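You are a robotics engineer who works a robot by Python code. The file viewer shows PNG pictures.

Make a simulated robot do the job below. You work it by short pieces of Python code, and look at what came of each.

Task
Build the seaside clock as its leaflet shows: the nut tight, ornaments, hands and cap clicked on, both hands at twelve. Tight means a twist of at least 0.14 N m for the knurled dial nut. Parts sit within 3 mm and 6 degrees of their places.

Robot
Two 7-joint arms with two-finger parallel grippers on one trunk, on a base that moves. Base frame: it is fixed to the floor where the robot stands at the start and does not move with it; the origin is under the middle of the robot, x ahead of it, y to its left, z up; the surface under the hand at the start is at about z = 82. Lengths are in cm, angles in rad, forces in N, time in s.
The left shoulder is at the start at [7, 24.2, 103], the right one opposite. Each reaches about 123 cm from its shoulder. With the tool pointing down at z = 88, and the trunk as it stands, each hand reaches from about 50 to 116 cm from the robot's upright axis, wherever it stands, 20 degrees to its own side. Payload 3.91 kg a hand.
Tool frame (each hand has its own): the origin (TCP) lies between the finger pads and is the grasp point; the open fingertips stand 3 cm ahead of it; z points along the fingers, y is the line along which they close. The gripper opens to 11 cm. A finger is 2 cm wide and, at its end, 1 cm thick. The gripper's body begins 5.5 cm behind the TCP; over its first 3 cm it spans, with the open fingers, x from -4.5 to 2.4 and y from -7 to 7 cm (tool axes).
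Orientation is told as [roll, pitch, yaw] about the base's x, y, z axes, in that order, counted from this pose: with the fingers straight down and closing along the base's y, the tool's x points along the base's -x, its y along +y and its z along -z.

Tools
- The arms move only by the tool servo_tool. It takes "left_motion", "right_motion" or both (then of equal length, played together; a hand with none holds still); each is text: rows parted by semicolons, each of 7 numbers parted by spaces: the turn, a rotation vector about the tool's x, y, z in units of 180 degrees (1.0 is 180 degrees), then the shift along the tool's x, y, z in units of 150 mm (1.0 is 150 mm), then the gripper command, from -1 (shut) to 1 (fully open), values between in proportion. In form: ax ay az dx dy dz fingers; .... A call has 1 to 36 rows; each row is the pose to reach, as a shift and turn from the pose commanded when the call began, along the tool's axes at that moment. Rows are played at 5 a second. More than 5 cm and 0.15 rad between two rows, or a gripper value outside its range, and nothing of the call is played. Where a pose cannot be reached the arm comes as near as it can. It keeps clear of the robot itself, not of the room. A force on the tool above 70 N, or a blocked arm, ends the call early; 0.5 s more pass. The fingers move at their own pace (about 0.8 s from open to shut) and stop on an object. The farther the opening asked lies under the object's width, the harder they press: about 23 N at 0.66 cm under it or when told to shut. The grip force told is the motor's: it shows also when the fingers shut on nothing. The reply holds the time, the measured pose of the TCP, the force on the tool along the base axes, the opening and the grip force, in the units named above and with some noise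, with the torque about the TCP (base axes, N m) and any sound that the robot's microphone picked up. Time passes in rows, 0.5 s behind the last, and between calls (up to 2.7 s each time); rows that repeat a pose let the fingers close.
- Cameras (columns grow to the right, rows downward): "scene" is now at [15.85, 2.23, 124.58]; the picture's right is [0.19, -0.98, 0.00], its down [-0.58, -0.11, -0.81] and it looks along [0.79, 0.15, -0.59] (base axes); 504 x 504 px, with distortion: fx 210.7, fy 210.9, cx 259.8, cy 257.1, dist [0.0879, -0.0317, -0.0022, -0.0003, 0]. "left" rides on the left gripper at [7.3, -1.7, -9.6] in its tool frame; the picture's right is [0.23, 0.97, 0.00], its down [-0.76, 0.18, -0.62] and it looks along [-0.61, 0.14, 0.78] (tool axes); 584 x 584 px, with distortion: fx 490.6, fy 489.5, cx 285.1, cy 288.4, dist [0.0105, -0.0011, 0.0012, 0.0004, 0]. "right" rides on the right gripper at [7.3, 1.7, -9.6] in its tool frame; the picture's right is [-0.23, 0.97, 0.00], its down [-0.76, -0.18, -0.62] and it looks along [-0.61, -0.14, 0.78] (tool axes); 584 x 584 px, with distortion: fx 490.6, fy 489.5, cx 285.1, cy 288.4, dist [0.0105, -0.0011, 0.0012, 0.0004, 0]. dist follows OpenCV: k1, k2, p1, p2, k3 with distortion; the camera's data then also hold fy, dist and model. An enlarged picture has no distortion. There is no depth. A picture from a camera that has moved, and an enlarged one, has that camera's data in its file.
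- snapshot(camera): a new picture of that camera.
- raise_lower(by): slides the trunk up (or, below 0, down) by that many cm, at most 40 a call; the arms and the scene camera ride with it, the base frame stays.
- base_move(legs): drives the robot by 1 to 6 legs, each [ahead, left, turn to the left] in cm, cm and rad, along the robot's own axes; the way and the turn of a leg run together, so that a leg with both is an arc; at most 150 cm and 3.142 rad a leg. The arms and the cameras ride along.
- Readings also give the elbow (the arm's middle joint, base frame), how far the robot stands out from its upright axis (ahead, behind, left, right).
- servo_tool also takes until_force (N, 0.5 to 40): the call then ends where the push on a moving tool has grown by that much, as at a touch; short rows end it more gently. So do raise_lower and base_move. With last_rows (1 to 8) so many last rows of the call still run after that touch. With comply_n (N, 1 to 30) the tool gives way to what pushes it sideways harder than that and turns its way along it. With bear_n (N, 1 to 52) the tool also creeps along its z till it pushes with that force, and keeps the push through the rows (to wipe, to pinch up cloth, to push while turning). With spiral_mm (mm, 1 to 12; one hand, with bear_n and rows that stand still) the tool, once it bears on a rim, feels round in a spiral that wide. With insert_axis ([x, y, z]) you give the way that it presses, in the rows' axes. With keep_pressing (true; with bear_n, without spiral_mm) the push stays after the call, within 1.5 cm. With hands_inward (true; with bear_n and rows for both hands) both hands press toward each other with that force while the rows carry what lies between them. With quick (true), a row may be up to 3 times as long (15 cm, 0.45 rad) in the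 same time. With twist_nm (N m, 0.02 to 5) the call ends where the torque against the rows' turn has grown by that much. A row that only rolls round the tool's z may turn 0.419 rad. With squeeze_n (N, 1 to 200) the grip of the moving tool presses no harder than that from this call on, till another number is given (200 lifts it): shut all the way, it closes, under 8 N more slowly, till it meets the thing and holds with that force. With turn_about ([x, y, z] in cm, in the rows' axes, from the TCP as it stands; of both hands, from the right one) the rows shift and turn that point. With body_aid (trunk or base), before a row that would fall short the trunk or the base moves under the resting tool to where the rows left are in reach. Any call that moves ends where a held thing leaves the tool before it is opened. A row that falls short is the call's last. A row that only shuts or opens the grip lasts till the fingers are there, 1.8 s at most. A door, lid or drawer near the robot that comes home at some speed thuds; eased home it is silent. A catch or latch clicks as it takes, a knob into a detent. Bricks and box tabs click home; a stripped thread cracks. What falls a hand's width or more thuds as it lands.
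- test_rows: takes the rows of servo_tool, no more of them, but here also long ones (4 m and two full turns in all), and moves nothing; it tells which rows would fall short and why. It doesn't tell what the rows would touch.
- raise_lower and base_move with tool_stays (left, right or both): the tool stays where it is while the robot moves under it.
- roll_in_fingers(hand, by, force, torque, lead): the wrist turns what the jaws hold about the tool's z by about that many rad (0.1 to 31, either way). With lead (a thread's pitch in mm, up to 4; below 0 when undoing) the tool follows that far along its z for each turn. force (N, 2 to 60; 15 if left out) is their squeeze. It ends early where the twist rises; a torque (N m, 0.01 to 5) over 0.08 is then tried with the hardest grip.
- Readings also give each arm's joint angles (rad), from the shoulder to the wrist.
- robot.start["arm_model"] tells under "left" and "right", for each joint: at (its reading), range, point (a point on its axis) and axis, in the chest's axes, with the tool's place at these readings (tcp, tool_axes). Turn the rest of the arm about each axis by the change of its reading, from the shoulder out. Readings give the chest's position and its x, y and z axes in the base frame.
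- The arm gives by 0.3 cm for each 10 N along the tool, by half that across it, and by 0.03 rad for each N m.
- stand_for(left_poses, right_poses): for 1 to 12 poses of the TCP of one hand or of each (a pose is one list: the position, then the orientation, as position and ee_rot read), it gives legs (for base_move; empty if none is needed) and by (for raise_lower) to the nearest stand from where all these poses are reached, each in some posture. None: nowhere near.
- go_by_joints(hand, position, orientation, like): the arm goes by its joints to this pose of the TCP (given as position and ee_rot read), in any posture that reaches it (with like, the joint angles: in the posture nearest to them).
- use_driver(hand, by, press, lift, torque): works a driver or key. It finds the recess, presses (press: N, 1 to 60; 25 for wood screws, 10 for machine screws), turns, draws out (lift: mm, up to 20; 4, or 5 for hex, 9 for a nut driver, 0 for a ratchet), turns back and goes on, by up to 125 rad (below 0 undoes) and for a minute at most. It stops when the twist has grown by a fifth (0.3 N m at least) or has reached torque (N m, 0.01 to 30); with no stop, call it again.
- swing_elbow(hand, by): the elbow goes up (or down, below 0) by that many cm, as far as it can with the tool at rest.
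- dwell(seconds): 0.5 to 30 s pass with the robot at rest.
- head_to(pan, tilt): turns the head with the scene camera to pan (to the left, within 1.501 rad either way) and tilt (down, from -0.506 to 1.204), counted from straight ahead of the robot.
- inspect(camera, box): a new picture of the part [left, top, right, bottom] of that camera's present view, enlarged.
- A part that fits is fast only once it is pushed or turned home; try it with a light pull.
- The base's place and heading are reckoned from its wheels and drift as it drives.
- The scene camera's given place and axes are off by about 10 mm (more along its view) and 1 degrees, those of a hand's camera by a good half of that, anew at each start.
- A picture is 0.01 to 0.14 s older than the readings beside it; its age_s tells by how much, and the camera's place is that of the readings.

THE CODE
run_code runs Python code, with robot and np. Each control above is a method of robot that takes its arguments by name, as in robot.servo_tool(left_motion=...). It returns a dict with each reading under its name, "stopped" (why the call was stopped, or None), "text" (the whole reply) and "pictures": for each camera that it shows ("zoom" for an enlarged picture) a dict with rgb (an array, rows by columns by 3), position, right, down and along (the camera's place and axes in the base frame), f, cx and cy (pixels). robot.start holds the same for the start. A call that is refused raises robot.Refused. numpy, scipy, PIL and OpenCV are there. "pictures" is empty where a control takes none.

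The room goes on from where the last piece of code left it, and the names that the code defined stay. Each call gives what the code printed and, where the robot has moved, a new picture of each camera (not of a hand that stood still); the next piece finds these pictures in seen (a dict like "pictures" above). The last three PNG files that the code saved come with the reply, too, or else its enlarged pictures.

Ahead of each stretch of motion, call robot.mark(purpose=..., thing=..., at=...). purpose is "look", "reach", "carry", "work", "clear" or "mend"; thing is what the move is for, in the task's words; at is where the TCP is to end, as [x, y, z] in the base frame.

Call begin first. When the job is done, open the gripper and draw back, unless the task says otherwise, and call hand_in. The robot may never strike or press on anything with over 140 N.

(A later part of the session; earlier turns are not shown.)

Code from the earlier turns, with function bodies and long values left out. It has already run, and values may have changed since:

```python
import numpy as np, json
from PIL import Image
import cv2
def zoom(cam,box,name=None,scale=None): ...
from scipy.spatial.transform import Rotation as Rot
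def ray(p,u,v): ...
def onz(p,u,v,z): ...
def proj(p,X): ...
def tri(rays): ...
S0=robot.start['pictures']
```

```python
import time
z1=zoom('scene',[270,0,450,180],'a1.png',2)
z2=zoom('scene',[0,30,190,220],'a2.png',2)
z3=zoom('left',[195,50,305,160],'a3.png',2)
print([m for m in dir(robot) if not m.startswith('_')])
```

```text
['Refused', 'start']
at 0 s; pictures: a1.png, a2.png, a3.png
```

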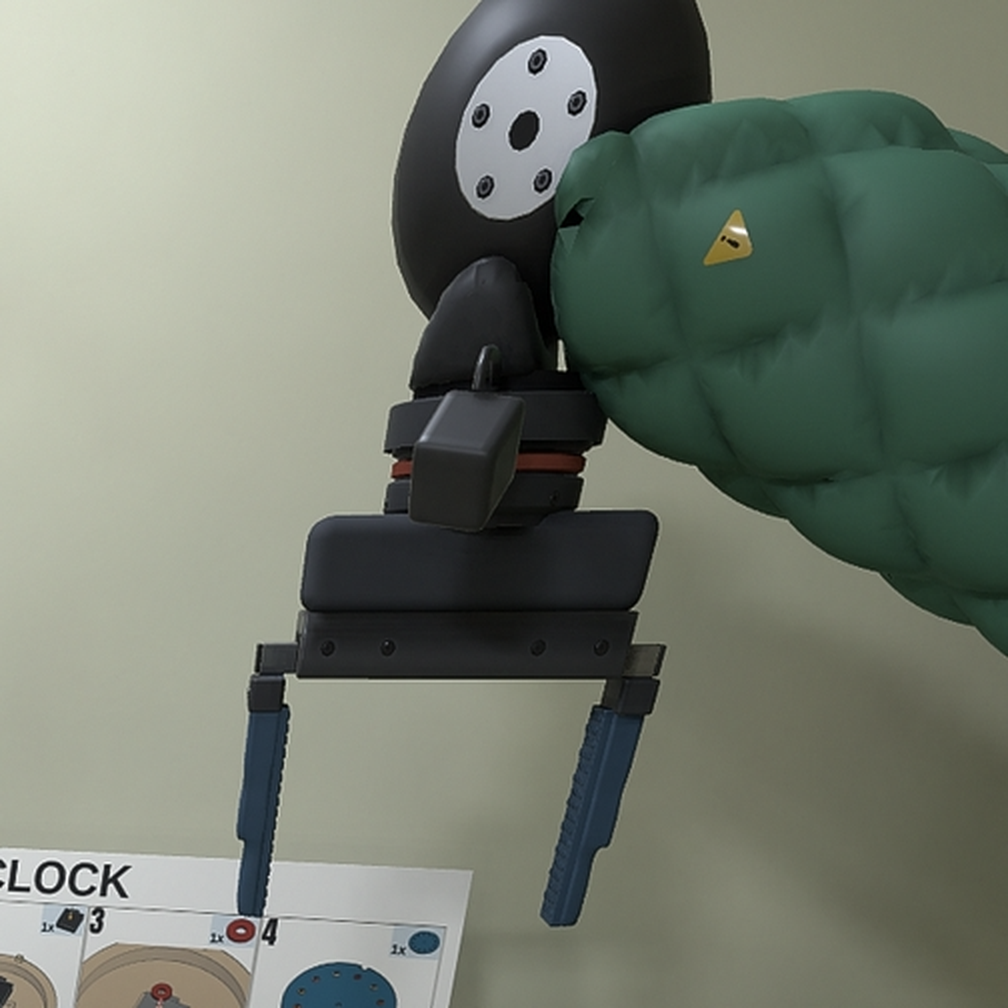

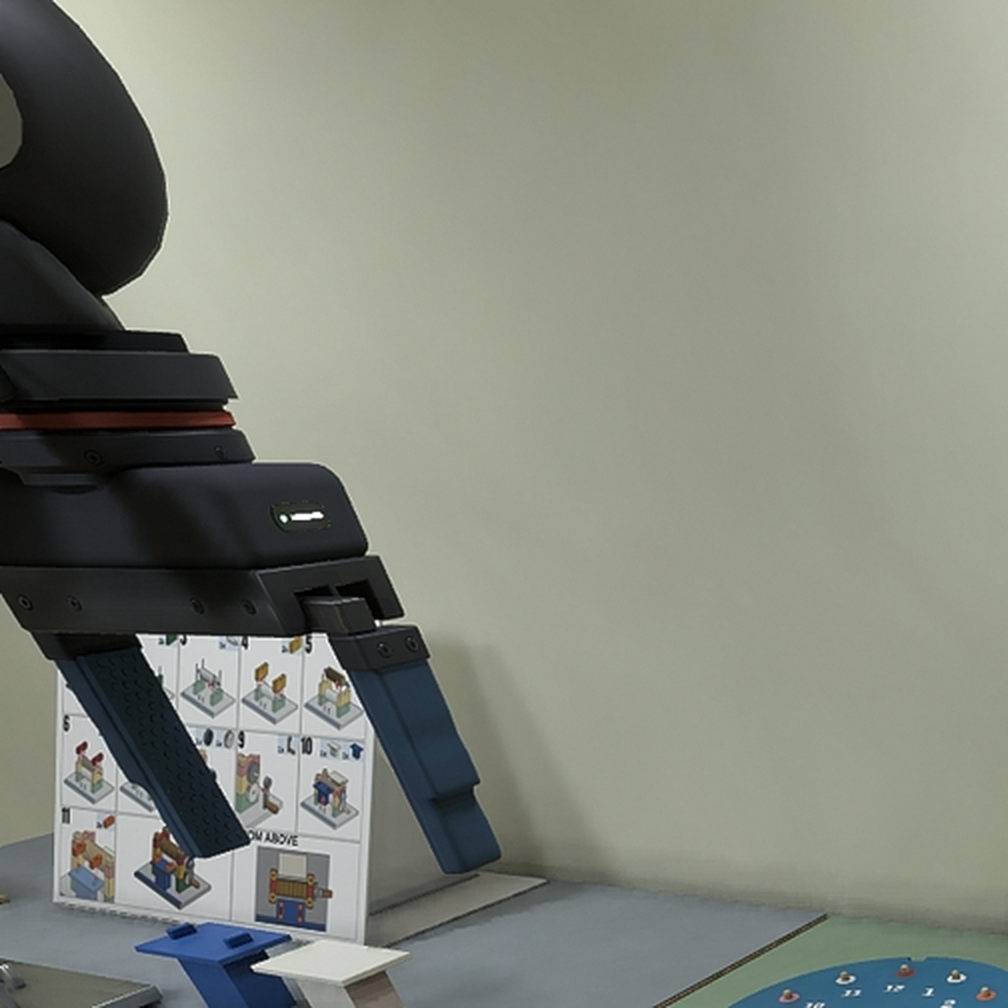

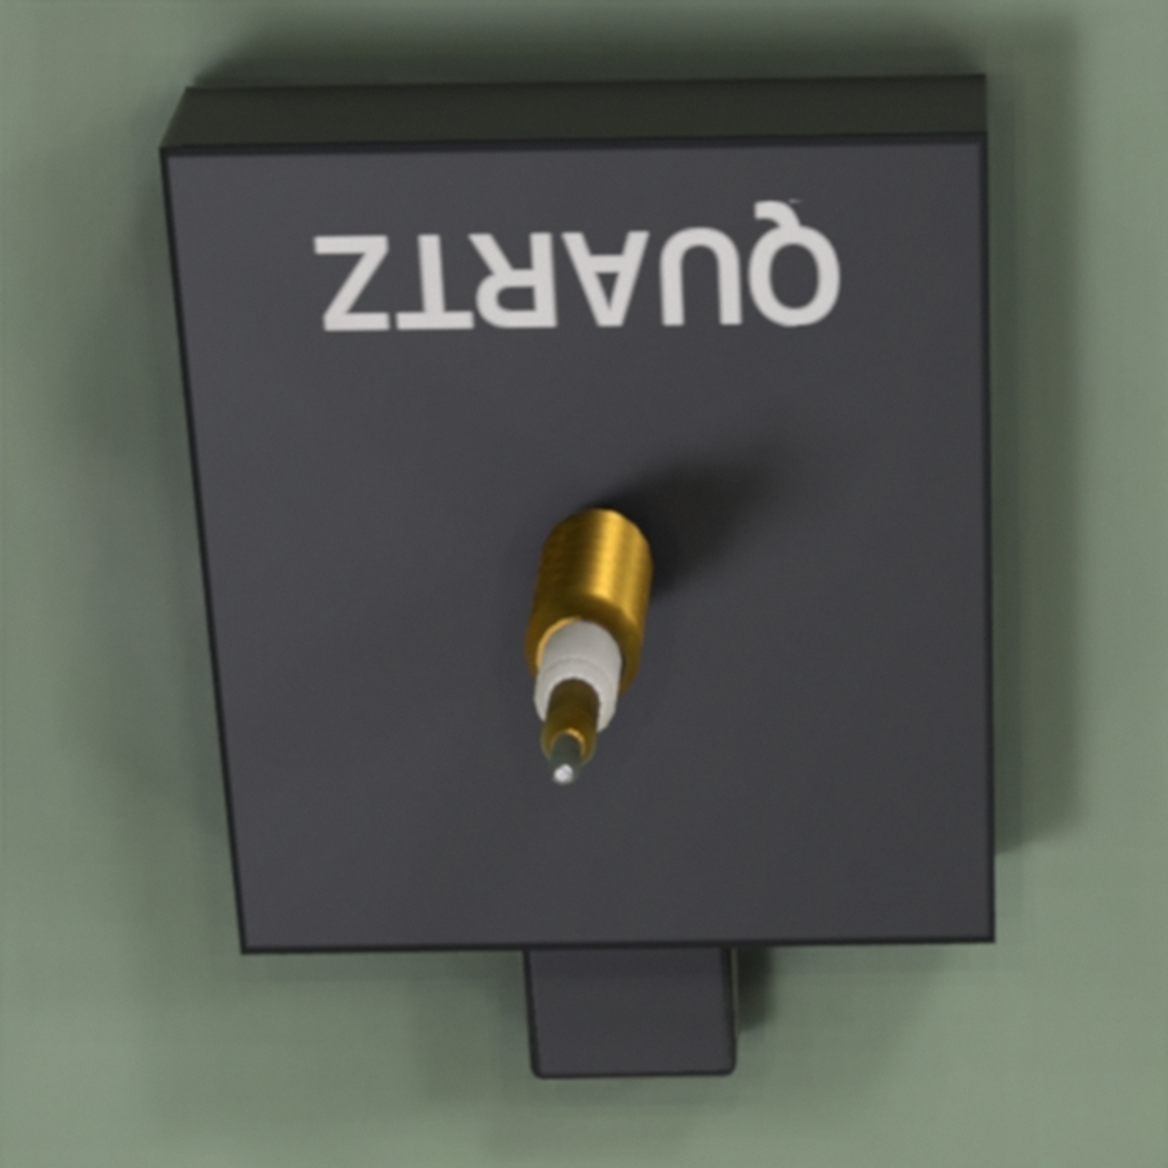

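```python
for i in range(4):
    t=time.time()
    r=robot.snapshot(camera='left')
    p=r['pictures']['left']
    print(time.time()-t, r.keys(), p['position'],p['right'],p['down'],p['along'])
print(r['text'])
for i in range(3):
    r=robot.snapshot(camera='right');p=r['pictures']['right'];print(p['position'],p['right'],p['down'],p['along'])
import os; print(os.listdir('.'))
```

```text
0.9985246658325195 dict_keys(['stopped', 'text', 'taken', 'pictures']) [ 46.53  48.69 120.36] [-0.228  0.974  0.001] [0.762 0.178 0.622] [ 0.606  0.142 -0.783]
0.8385946750640869 dict_keys(['stopped', 'text', 'taken', 'pictures']) [ 46.53  48.69 120.36] [-0.228  0.974  0.001] [0.762 0.178 0.622] [ 0.606  0.142 -0.783]
0.38712191581726074 dict_keys(['stopped', 'text', 'taken', 'pictures']) [ 46.53  48.69 120.36] [-0.228  0.974  0.001] [0.762 0.178 0.622] [ 0.606  0.142 -0.783]
0.36980414390563965 dict_keys(['stopped', 'text', 'taken', 'pictures']) [ 46.53  48.69 120.36] [-0.228  0.974  0.001] [0.762 0.178 0.622] [ 0.606  0.142 -0.783]
taken
[ 66.42  -4.79 123.01] [ 0.227  0.974 -0.001] [ 0.763 -0.177  0.622] [ 0.605 -0.142 -0.783]
[ 66.42  -4.79 123.01] [ 0.227  0.974 -0.001] [ 0.763 -0.177  0.622] [ 0.605 -0.142 -0.783]
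[ 66.42  -4.79 123.01] [ 0.227  0.974 -0.001] [ 0.763 -0.177  0.622] [ 0.605 -0.142 -0.783]
['a1.png', 'now.json', '.link', 'a3.png', 'a2.png', '.new', '.mark', '.shown', 'printed.txt', 'pics']
at 0 s; pictures: none, as the robot has not moved
```

```python
from PIL import ImageDraw
R0=np.diag([-1.,1,-1])
def rpy2R(rpy): return Rot.from_euler('xyz',rpy).as_matrix()@R0
def R2rpy(R): return Rot.from_matrix(R@R0).as_euler('xyz')
def grid(p,name,scale=2,step=50,pts=None):
    im=Image.fromarray(p['rgb']).resize((int(p['rgb'].shape[1]*scale),int(p['rgb'].shape[0]*scale)),Image.LANCZOS)
    d=ImageDraw.Draw(im)
    if pts is not None:
        for (u,v) in pts:
            x,y=(u+.5)*scale-.5,(v+.5)*scale-.5
            d.line([x-6,y,x+6,y],fill=(255,0,255));d.line([x,y-6,x,y+6],fill=(255,0,255))
    im.save(name)
for h in('left','right'):
    p=S0[h];R=rpy2R(robot.start[h+'_ee_rot']);t=np.array(robot.start[h+'_position'])
    print(h,R.T@(p['position']-t),R.T@p['right'],R.T@p['down'],R.T@p['along'])
    print(p['right'].tolist(),p['position'].tolist())
p=S0['left'];R=rpy2R(robot.start['left_ee_rot']);t=np.array(robot.start['left_position'])
C=np.array([[x,y,3] for x in(-1,1) for y in(-6.5,-5.5,5.5,6.5)])
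za=zoom('left',[0,130,200,330]);zb=zoom('left',[400,215,584,399])
grid(za,'a1.png',2,pts=proj(za,C@R.T+t));grid(zb,'a2.png',2,pts=proj(zb,C@R.T+t))
print({a:(b if a!='rgb' else b.shape) for a,b in za.items()})
```

```text
left [ 7.478 -1.697 -9.788] [0.229 0.973 0.   ] [-0.76   0.179 -0.624] [-0.608  0.143  0.781]
[-0.2276, 0.9737, 0.0006] [46.53, 48.69, 120.36]
right [ 7.208  1.817 -9.533] [-0.228  0.974  0.001] [-0.762 -0.178 -0.623] [-0.606 -0.143  0.783]
[0.227, 0.9738, -0.0013] [66.42, -4.79, 123.01]
{'position': array([ 46.53,  48.69, 120.36]), 'right': array([-0.228,  0.974,  0.001]), 'down': array([0.762, 0.178, 0.622]), 'along': array([ 0.606,  0.142, -0.783]), 'f': 1429.9, 'cx': 830.3, 'cy': 462.5, 'age_s': 0.026, 'rgb': (584, 584, 3)}
at 0 s; pictures: a1.png, a2.png
```

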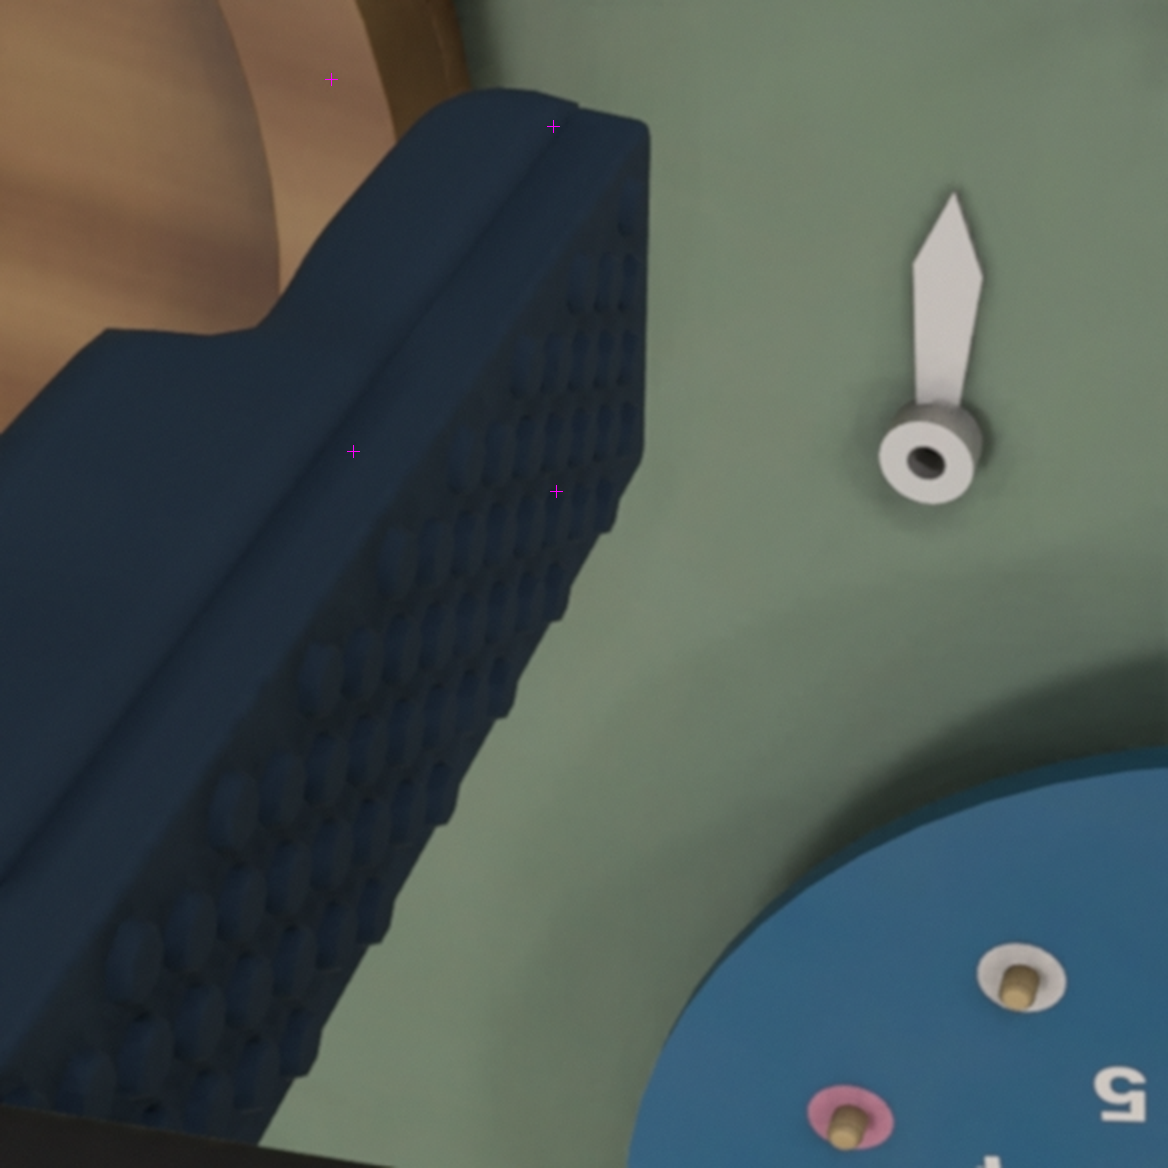

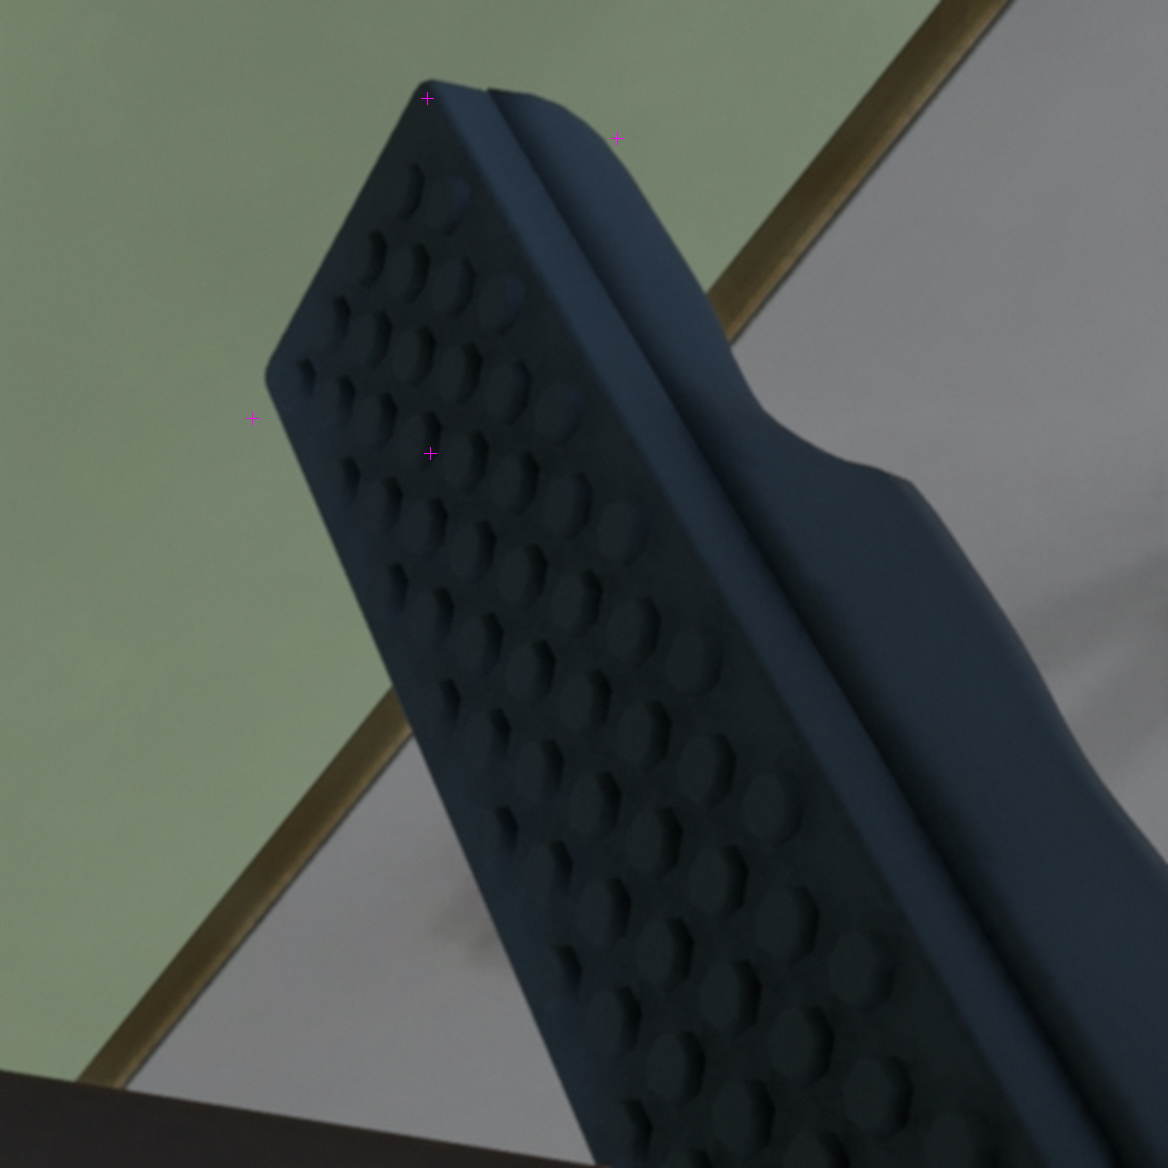

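```python
P={}
def Z(key,cam,box,show=None,scale=2):
    p=zoom(cam,box); p['cam']=cam; P[key]=p
    if show: grid(p,show,scale)
    return p
for c in S0: S0[c]['cam']=c; P['0'+c]=S0[c]
Z('s_a','scene',[105,200,205,300]);Z('s_b','scene',[172,210,272,310]);Z('s_c','scene',[285,225,425,365]);Z('s_rest','scene',[290,250,328,280])
Z('l_a','left',[100,150,350,380]);Z('l_mov','left',[195,50,305,160]);Z('l_f1','left',[0,130,200,330]);Z('l_f2','left',[400,215,584,399])
Z('r_rest','right',[265,0,410,75])
Z('r_a','right',[30,85,290,345],'a1.png');Z('s_d','scene',[325,205,405,285],'a2.png');Z('r_f2','right',[430,130,584,284],'a3.png')
```

```text
at 0 s; pictures: a1.png, a2.png, a3.png
```

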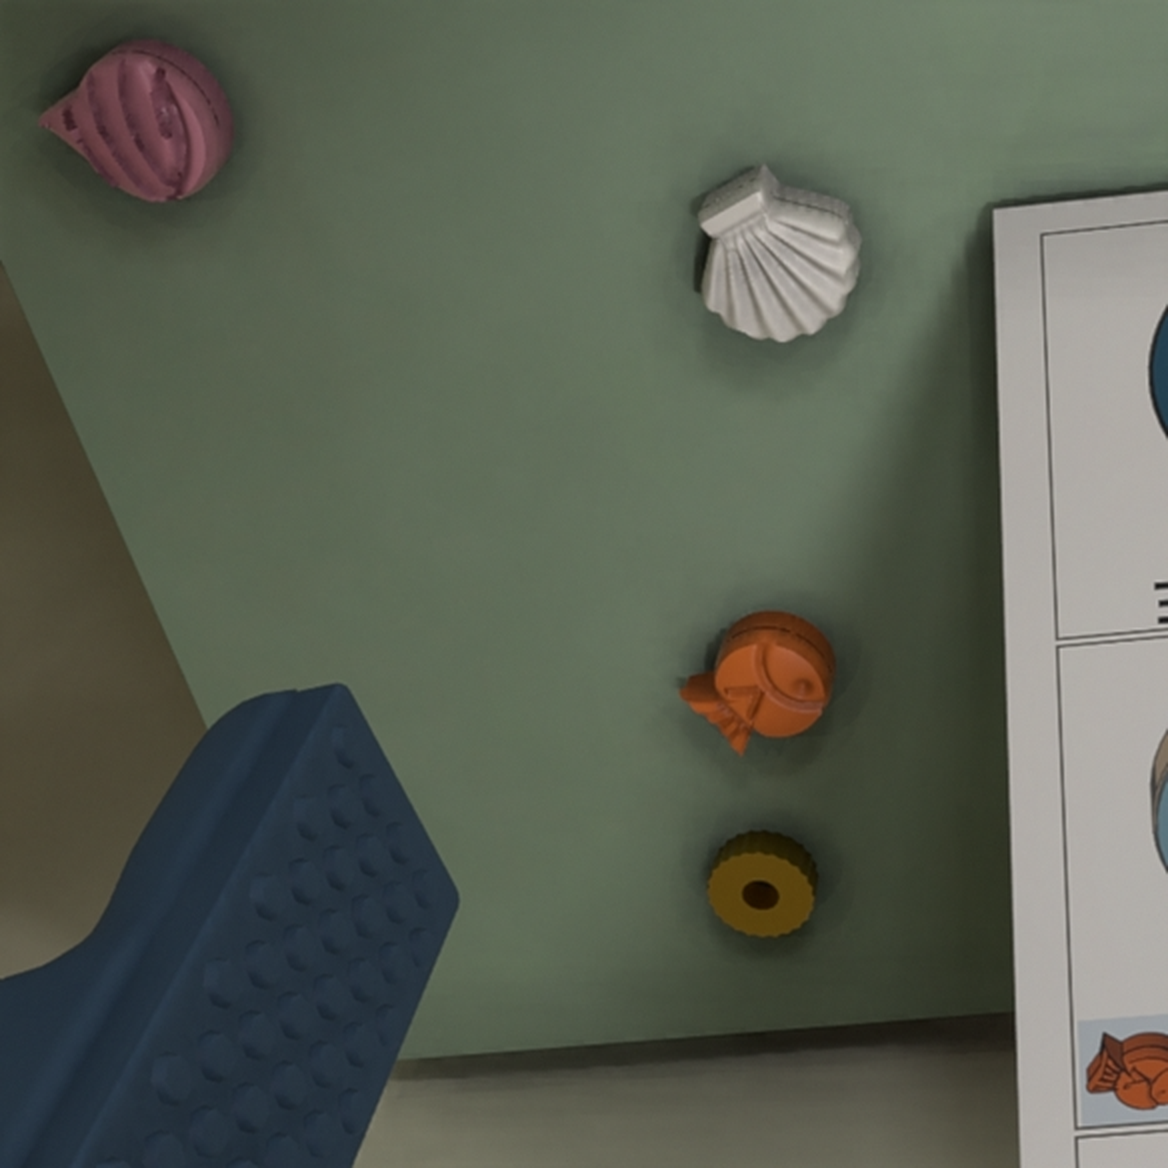

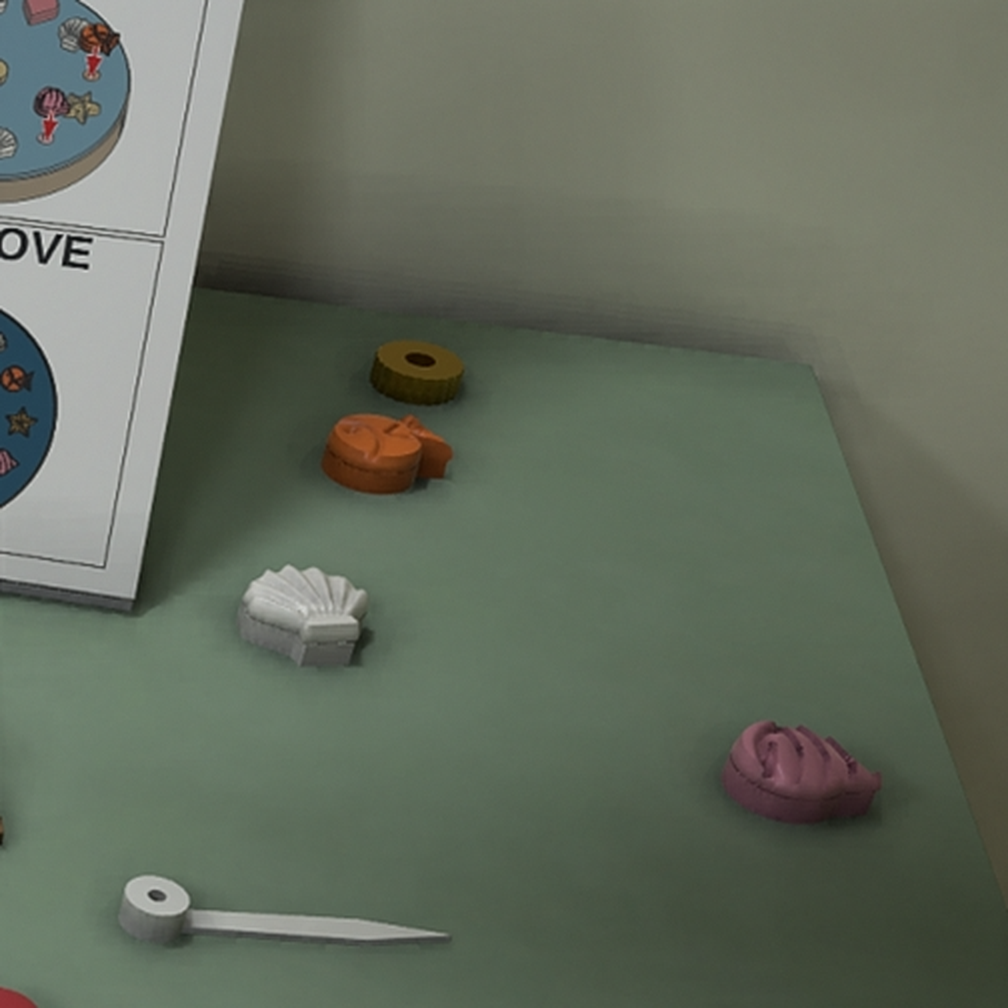

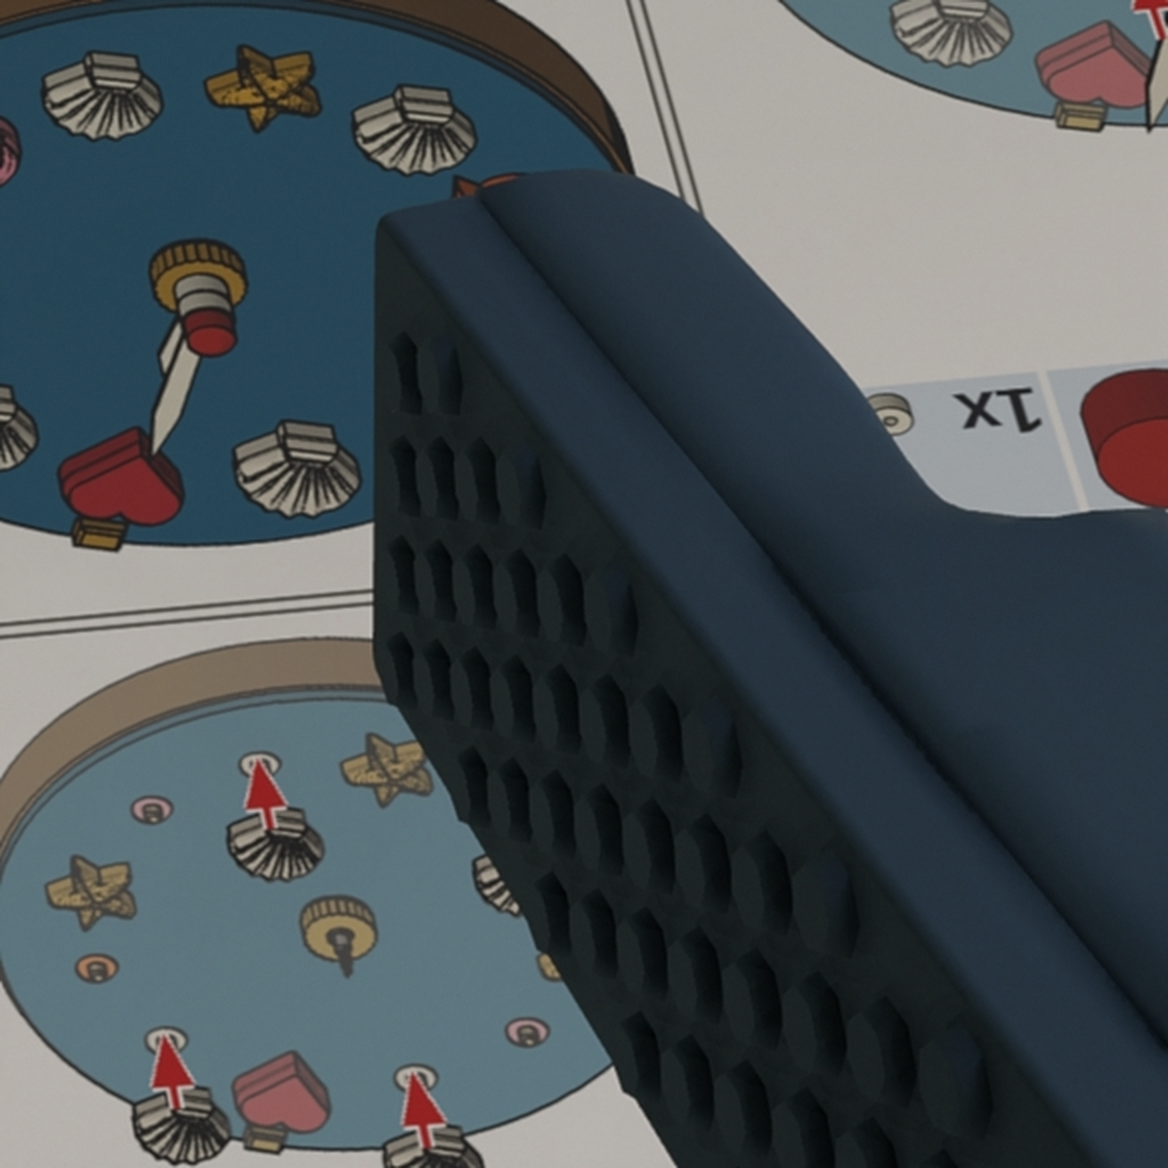

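```python
from scipy.optimize import least_squares
def Rc(p):
    M=np.stack([p['right'],p['down'],p['along']],1).astype(float);u,_,vt=np.linalg.svd(M);return u@vt
# nominal (given) mounts: camera axes and place in the tool frame
def _m(pos,s):
    al=np.array([-7.3,1.7*s,9.6]);
    return np.array(pos,float),None
MT={'left':np.array([7.3,-1.7,-9.6]),'right':np.array([7.3,1.7,-9.6])}
MR={h:rpy2R(robot.start[h+'_ee_rot']).T@Rc(S0[h]) for h in('left','right')}
def toolpose(p):
    h=p['cam'];R=Rc(p)@MR[h].T;return np.array(p['position'])-R@MT[h],R
D={c:np.zeros(6) for c in('scene','left','right')}
def cal(p,DD=None):
    d=(DD or D)[p['cam']];R=Rc(p);R2=R@Rot.from_rotvec(d[:3]).as_matrix()
    q=dict(p);q['position']=np.array(p['position'])+R@d[3:];q['right'],q['down'],q['along']=R2.T;return q
OBS=[];FOBS=[];CON=[]
def uv(x,y,s=2): return ((x+.5)/s-.5,(y+.5)/s-.5)
def ob(key,s=2,**pts):
    for n,(x,y) in pts.items(): OBS.append((key,n,uv(x,y,s)))
def fob(key,hand,posekey,w,pts,s=2):
    for (sx,sy),(x,y) in pts.items(): FOBS.append((key,hand,posekey,w,sx,sy,uv(x,y,s)))
ob('s_a',mNL=(84,780),mNR=(290,770),mFR=(365,652),mFL=(173,659),mNLb=(106,824),mNRb=(309,814),mtip=(174,593),hh=(637,546),ht=(573,636),
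 d4=(769,312),d5=(655,355),d6=(520,373),d7=(410,358),d8=(361,317),d9=(380,263))
ob('l_a',d4=(214,847),d5=(351,735),d6=(564,697),d7=(779,748),d8=(926,868),d9=(966,1012),hh=(275,322),ht=(297,105))
ob('l_mov',mNL=(987,131),mNR=(161,150),mFL=(995,941),mFR=(241,953),mNLb=(986,74),mNRb=(187,88),mtip=(563,774))
ob('s_rest',yw=(691,439),rw=(382,406),restFL=(93,320),restFR=(823,365))
ob('r_rest',yw=(313,167),rw=(713,87),restFR=(197,572),restFL=(1122,275))
ob('s_d',nut=(420,359),lfc=(132,599),lfi=(104,567),lfj=(160,242))
ob('r_a',nut=(761,895),lfc=(993,209),lfi=(1042,234),lfj=(1057,638))
fob('l_f1','left','0left',11,{(1,-1):(650,124),(-1,-1):(643,458)})
fob('l_f2','left','0left',11,{(1,1):(425,78),(-1,1):(263,376)})
fob('r_a','right','0right',11,{(1,-1):(344,683),(-1,-1):(460,900)})
fob('r_f2','right','0right',11,{(1,1):(377,216),(-1,1):(374,668)})
PT={};FG=np.array([1.0,0.0,3.0])
def BA(verbose=True,extra=None):
    global FG
    names=sorted({n for _,n,_ in OBS if sum(1 for o in OBS if o[1]==n)>1})
    for n in names:
        if n not in PT: PT[n]=tri([ray(cal(P[k]),*u) for k,m,u in OBS if m==n])[0]
    cams=['scene','left','right']
    x0=np.concatenate([D[c] for c in cams]+[FG]+[PT[n] for n in names])
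    keys=sorted({o[0] for o in OBS}|{o[0] for o in FOBS})
    def un(x): return {c:x[6*i:6*i+6] for i,c in enumerate(cams)},x[18:21],{n:x[21+3*i:24+3*i] for i,n in enumerate(names)}
    def res(x,det=False):
        DD,fg,pt=un(x);Q={k:cal(P[k],DD) for k in keys};r=[];lab=[]
        for k,n,u in OBS:
            if n not in pt: continue
            dist=np.linalg.norm(pt[n]-Q[k]['position'])
            e=(proj(Q[k],pt[n])[0]-u)/Q[k]['f']*dist   # cm
            sg=np.hypot(0.02,dist/Q[k]['f']*1.0)
            r+=list(e/sg);lab.append((k,n,e))
        for k,h,pk,w,sx,sy,u in FOBS:
            t,R=toolpose(P[pk]);X=t+R@np.array([sx*fg[0],sy*(w/2+fg[1]),fg[2]])
            dist=np.linalg.norm(X-Q[k]['position']);e=(proj(Q[k],X)[0]-u)/Q[k]['f']*dist
            r+=list(e/np.hypot(0.025,dist/Q[k]['f']*1.5));lab.append((k,(sx,sy),e))
        for c in cams:
            s=(0.012,0.7) if c=='scene' else (0.007,0.4)
            r+=list(DD[c][:3]/s[0])+list(DD[c][3:]/s[1])
        r+=[(fg[0]-1)/.1,fg[1]/.1,(fg[2]-3)/.05]
        for f in CON: r+=list(f(pt))
        return lab if det else np.array(r)
    s=least_squares(res,x0,loss='soft_l1',f_scale=2)
    DD,FG,pt=un(s.x);D.update(DD);PT.update(pt)
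    if verbose:
        print('cost',s.cost,len(s.fun),'FG',FG)
        try:
            sd=np.sqrt(np.diag(np.linalg.inv(s.jac.T@s.jac)))
        except: sd=np.zeros(len(s.x))
        for i,c in enumerate(cams): print(c,D[c],'+-',sd[6*i:6*i+6])
        L=res(s.x,True);L.sort(key=lambda l:-np.linalg.norm(l[2]));print('worst',L[:5])
def level(names,s=0.02):
    def f(pt):
        z=np.array([pt[n][2] for n in names if n in pt]);return (z-z.mean())/s if len(z) else []
    return f
CON+=[level(['mNL','mNR','mFL','mFR']),level(['d4','d5','d6','d7','d8','d9'],.03),level(['restFL','restFR']),level(['mNLb','mNRb'])]
BA()
for n in PT: print(n,PT[n])
```

```text
cost 12.450699327015498 143 FG [ 0.948 -0.037  3.003]
scene [ 0.014 -0.     0.014  0.268  0.615  2.511] +- [0.006 0.003 0.003 0.24  0.398 0.223]
left [ 0.006  0.004 -0.    -0.244  0.279 -0.726] +- [0.006 0.006 0.002 0.101 0.104 0.22 ]
right [ 0.001 -0.005  0.001 -0.04  -0.153 -0.083] +- [0.006 0.005 0.002 0.088 0.101 0.21 ]
worst [('s_a', 'mFR', array([-0.014, -0.057])), ('s_a', 'mFL', array([0.038, 0.012])), ('s_a', 'mNL', array([-0.  ,  0.04])), ('s_d', 'lfj', array([0.039, 0.004])), ('s_rest', 'restFR', array([-0.035, -0.005]))]
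d4 [80.543 42.682 85.44 ]
d5 [76.888 45.167 85.441]
d6 [74.955 49.174 85.443]
d7 [75.263 53.586 85.446]
d8 [77.761 57.258 85.44 ]
d9 [81.74  59.184 85.441]
hh [69.568 42.545 82.558]
ht [65.356 42.517 82.   ]
lfc [ 80.61  -11.327  81.818]
lfi [ 81.054 -10.481  82.47 ]
lfj [ 85.304 -10.993  90.04 ]
mFL [60.313 52.118 83.663]
mFR [61.676 46.718 83.657]
mNL [54.916 50.757 83.663]
mNLb [54.92  50.767 82.059]
mNR [56.305 45.377 83.66 ]
mNRb [56.285 45.369 82.056]
mtip [58.292 48.741 87.942]
nut [ 95.179 -21.146  82.001]
restFL [75.383  2.031 81.755]
restFR [75.915 -6.959 81.756]
rw [72.845 -1.515 82.681]
yw [72.617 -5.115 82.805]
at 0 s; pictures: none, as the robot has not moved
```

```python
from scipy.spatial.transform import Slerp
LOG=[]
CUR={h:toolpose(P['0'+h]) for h in('left','right')}   # measured pose (from camera data)
CMD={h:(CUR[h][0].copy(),CUR[h][1].copy()) for h in CUR}  # commanded pose as reckoned
GR={'left':11.,'right':11.}
def Ry(yaw,roll=0,pitch=0): return rpy2R([roll,pitch,yaw])
def g_of(w): return float(np.clip(2*w/11-1,-1,1))
def dense(h,wps,blend=2.0,start=None):
    # wps: list of (pos,R or None,width or None); corners are rounded
    t0,Rs=start or CMD[h];pts=[np.array(t0,float)];Rl=[Rs];W=[GR[h]]
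    for w in wps:
        pts.append(np.array(w[0],float));Rl.append(w[1] if len(w)>1 and w[1] is not None else Rl[-1]);W.append(w[2] if len(w)>2 and w[2] is not None else W[-1])
    pts=np.array(pts);n=len(pts)-1
    L=np.array([max(np.linalg.norm(pts[i+1]-pts[i]),28*Rot.from_matrix(Rl[i].T@Rl[i+1]).magnitude(),1e-3) for i in range(n)])
    s=np.r_[0,np.cumsum(L)];ss=np.linspace(0,s[-1],600)
    X=np.stack([np.interp(ss,s,pts[:,k]) for k in range(3)],1)
    for i in range(1,n):
        b=min(blend,L[i-1]/2,L[i]/2);m=abs(ss-s[i])<b
        A=pts[i]+(pts[i-1]-pts[i])*b/L[i-1];B=pts[i]+(pts[i+1]-pts[i])*b/L[i];u=((ss[m]-s[i]+b)/(2*b))[:,None]
        X[m]=(1-u)**2*A+2*u*(1-u)*pts[i]+u*u*B
    sl=Slerp(s,Rot.from_matrix(np.array(Rl)))
    return ss,X,sl,np.interp(ss,s,W)
def prof(n,ramp=3):
    v=np.array([min(1,(i+.7)/ramp,(n-i-.3)/ramp) for i in range(n)]);return np.cumsum(v)/v.sum()
def nrows(S,step):
    n=1
    while S*np.max(np.diff(np.r_[0,prof(n)]))>step and n<80: n+=1
    return n
def sample(d,n):
    ss,X,sl,W=d;u=np.clip(prof(n)*ss[-1],0,ss[-1])
    return [(np.array([np.interp(a,ss,X[:,k]) for k in range(3)]),sl([a]).as_matrix()[0],float(np.interp(a,ss,W))) for a in u]
def rows(h,poses):
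    t0,Rs=CMD[h];out=[]
    for t,R,w in poses:
        rv=Rot.from_matrix(Rs.T@R).as_rotvec()/np.pi;d=Rs.T@(t-t0)/15
        out.append(' '.join('%.5f'%v for v in[*rv,*d,g_of(w)]))
    return '; '.join(out)
NP=[0]
def digest(r,hands=(),show=True):
    NP[0]+=1;LOG.append({k:v for k,v in r.items() if k!='pictures'})
    for c,p in r.get('pictures',{}).items():
        if c in('scene','left','right'):
            p['cam']=c;P['%d%s'%(NP[0],c)]=p
    for h in hands:
        if '%d%s'%(NP[0],h) not in P:
            p=robot.snapshot(camera=h)['pictures'][h];p['cam']=h;P['%d%s'%(NP[0],h)]=p
        CUR[h]=toolpose(P['%d%s'%(NP[0],h)])
    if show:
        print('#%d t=%s stopped=%s'%(NP[0],r.get('time_s'),r['stopped']))
        std=('time_s','left_','right_','trunk','robot x','stands','chest','head','at ')
        for l in r['text'].split('\n'):
            if not l.startswith(std): print('   ',l)
        for h in hands:
            print('  ',h,'cam-tcp',CUR[h][0],R2rpy(CUR[h][1]),'| cmd',CMD[h][0],R2rpy(CMD[h][1]),'| read',r[h+'_position'],'\n      F',r[h+'_ft_force'],'T',r[h+'_ft_torque'],'w',r[h+'_grip_width'],'gf',r[h+'_gripper_force'],'q',r[h+'_joint angles'])
def play(poses,test=False,**kw):
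    a={h+'_motion':rows(h,ps) for h,ps in poses.items()}
    if test:
        r=robot.test_rows(**a);print(r['text']);return r
    r=robot.servo_tool(**a,**kw)
    for h,ps in poses.items(): CMD[h]=(ps[-1][0].copy(),ps[-1][1].copy());GR[h]=ps[-1][2]
    digest(r,list(poses))
    return r
def plan(step=3.5,blend=2.0,hold=0,**wps):
    ds={h:dense(h,w,blend) for h,w in wps.items()}
    n=max(nrows(d[0][-1],step) for d in ds.values())
    out={h:sample(d,n) for h,d in ds.items()}
    for h in out: out[h]+= [out[h][-1]]*hold
    return out
def go(step=3.5,blend=2.0,hold=0,test=False,left=None,right=None,**kw):
    w={h:v for h,v in(('left',left),('right',right)) if v is not None}
    return play(plan(step,blend,hold,**w),test,**kw)
tgt=[58.3,48.75,92.0]
go(left=[(tgt,Ry(0.246),7.8)],test=True)
robot.mark(purpose='reach',thing='quartz movement',at=tgt)
r=go(left=[(tgt,Ry(0.246),7.8)])
print(r['text'])
```

```text
every row is in reach
#1 t=3.3 stopped=None
    left joints allow a turn about the tool's z of: [3.84, -1.92]
   left cam-tcp [58.246 48.688 92.183] [0.    0.002 0.245] | cmd [58.3  48.75 92.  ] [0.    0.    0.246] | read [58.25, 48.76, 92.16] 
      F [0.4, 0.0, -0.4] T [0.0, 0.0, -0.02] w 7.82 gf 0.0 q [1.695, 1.447, -1.517, 2.14, 1.674, -1.707, 0.948]
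time_s: 3.3
left_position: [58.25, 48.76, 92.16]
left_ee_rot: [0.001, 0.001, 0.246]
left_ft_force: [0.4, 0.0, -0.4]
left_ft_torque: [0.0, 0.0, -0.02]
left_grip_width: 7.82
left_gripper_force: 0.0
left_joint angles: [1.695, 1.447, -1.517, 2.14, 1.674, -1.707, 0.948]
left_elbow: [17.15, 77.37, 104.51]
right_position: [73.63, -6.63, 113.49]
right_ee_rot: [0.0, 0.003, 0.001]
right_ft_force: [0.3, -0.3, -0.7]
right_ft_torque: [-0.01, -0.05, 0.01]
right_grip_width: 10.99
right_gripper_force: 0.1
right_joint angles: [1.709, 0.52, -1.169, 1.7, -1.382, 2.012, -1.897]
right_elbow: [54.68, -48.17, 111.26]
left joints allow a turn about the tool's z of: [3.84, -1.92]
trunk travel left (down, up): [-47.5, 46.5]
robot x, y, heading: [-0.12, 0.03, 0.002]
stands out: [79.6, 27.0, 86.2, 57.1]
chest position: [0.89, 0.33, 102.86]
chest axes: [[1.0, 0.0, -0.0083], [0.0, 1.0, -0.0028], [0.0083, 0.0028, 1.0]]
head pan, tilt: [0.188, 0.623]
at 3 s; pictures: scene, left
```

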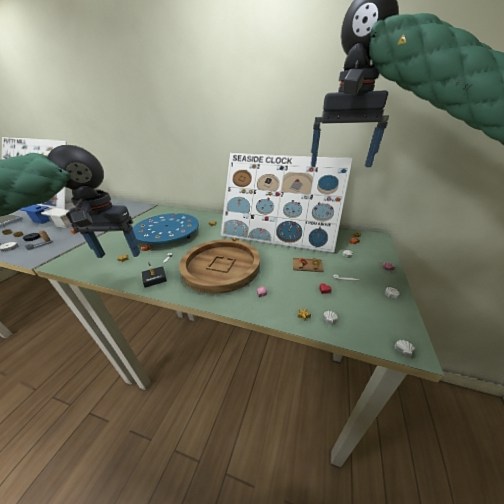

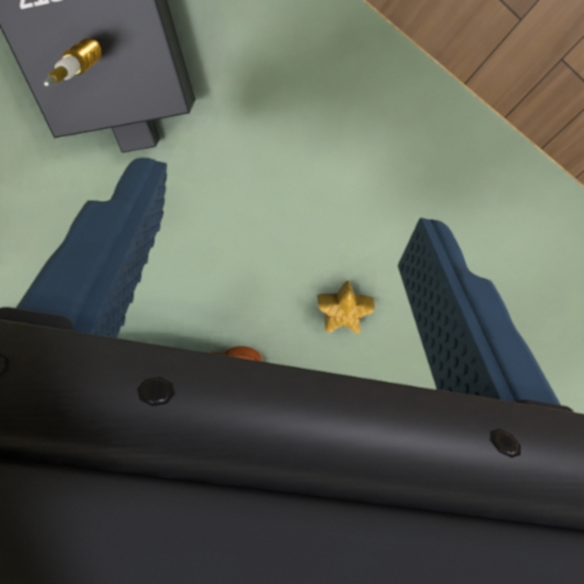

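```python
Z('s1_a','scene',[105,215,185,295],'a1.png');Z('l1_mov','left',[0,0,210,210],'a2.png')
a=P['0scene']['rgb'].astype(int);b=P['1scene']['rgb'].astype(int)
d=np.clip(abs(a-b).sum(2)*2,0,255).astype(np.uint8);Image.fromarray(d).resize((1008,1008)).save('a3.png')
print(P['1scene']['position'],P['1left']['age_s'])
```

```text
Traceback (most recent call last):
  File "code12", line 2, in <module>
    a=P['0scene']['rgb'].astype(int);b=P['1scene']['rgb'].astype(int)
                                       ~^^^^^^^^^^
KeyError: '1scene'
at 3 s; pictures: a1.png, a2.png
```

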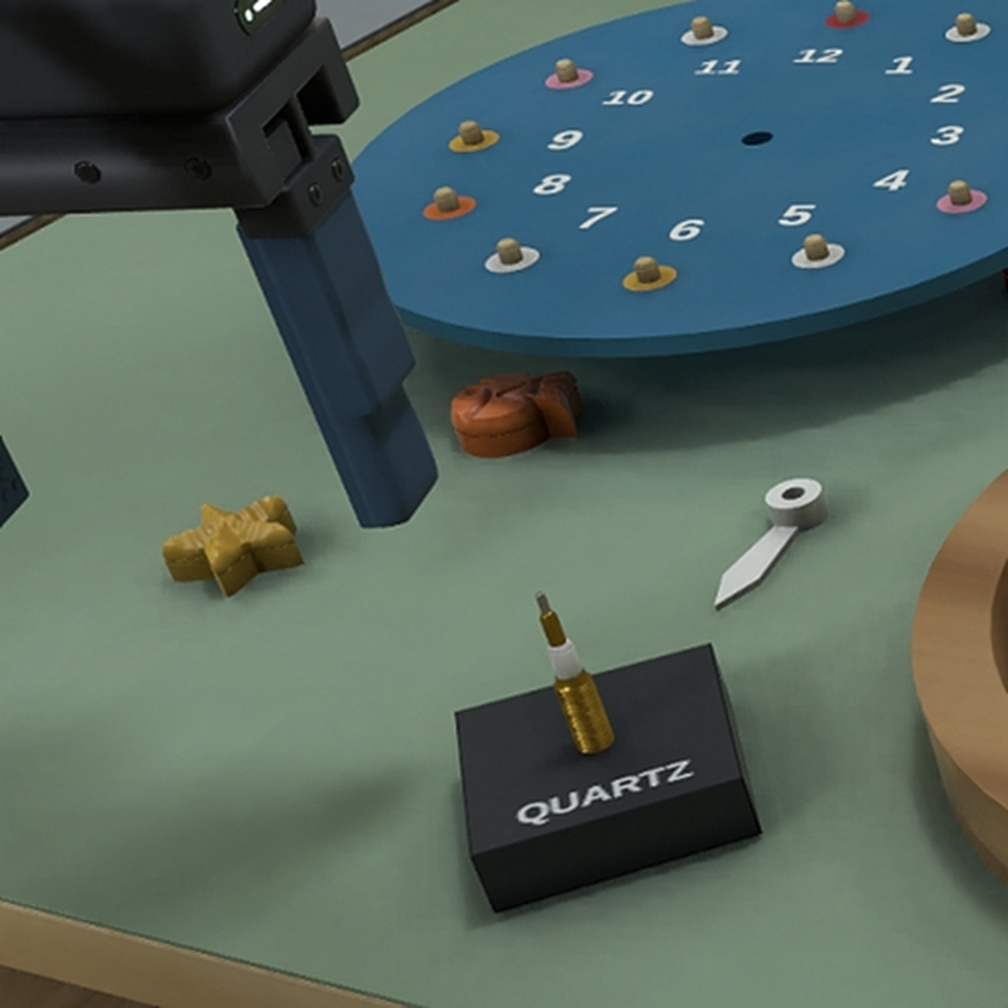

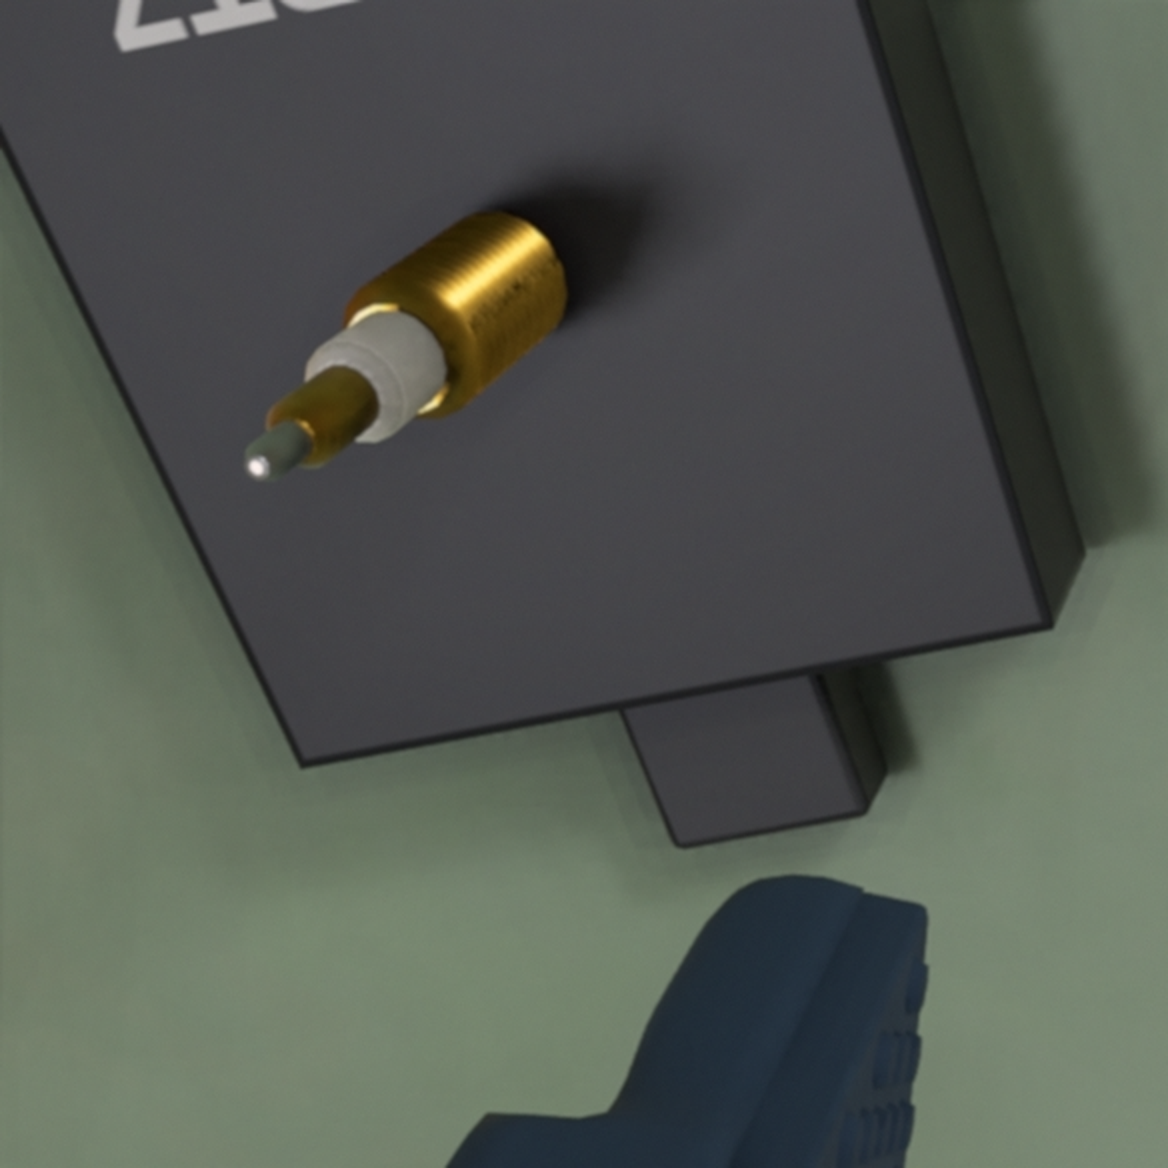

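```python
def snap(c,key=None):
    p=robot.snapshot(camera=c)['pictures'][c];p['cam']=c
    if key: P[key]=p
    return p
snap('scene','1scene');print([k for k in P if k[0]=='1'])
a=P['0scene']['rgb'].astype(int);b=P['1scene']['rgb'].astype(int)
d=np.clip(abs(a-b).sum(2)*2,0,255).astype(np.uint8);Image.fromarray(d).resize((1008,1008)).save('a3.png')
print(P['1scene']['position'],P['1left']['age_s'])
Z('l1_b','left',[300,205,450,355],'a1.png');Z('s1_f','scene',[85,222,145,282],'a2.png')
```

```text
['1left', '1scene']
[ 15.86   2.22 124.58] 0.021
at 3 s; pictures: a3.png, a1.png, a2.png
```

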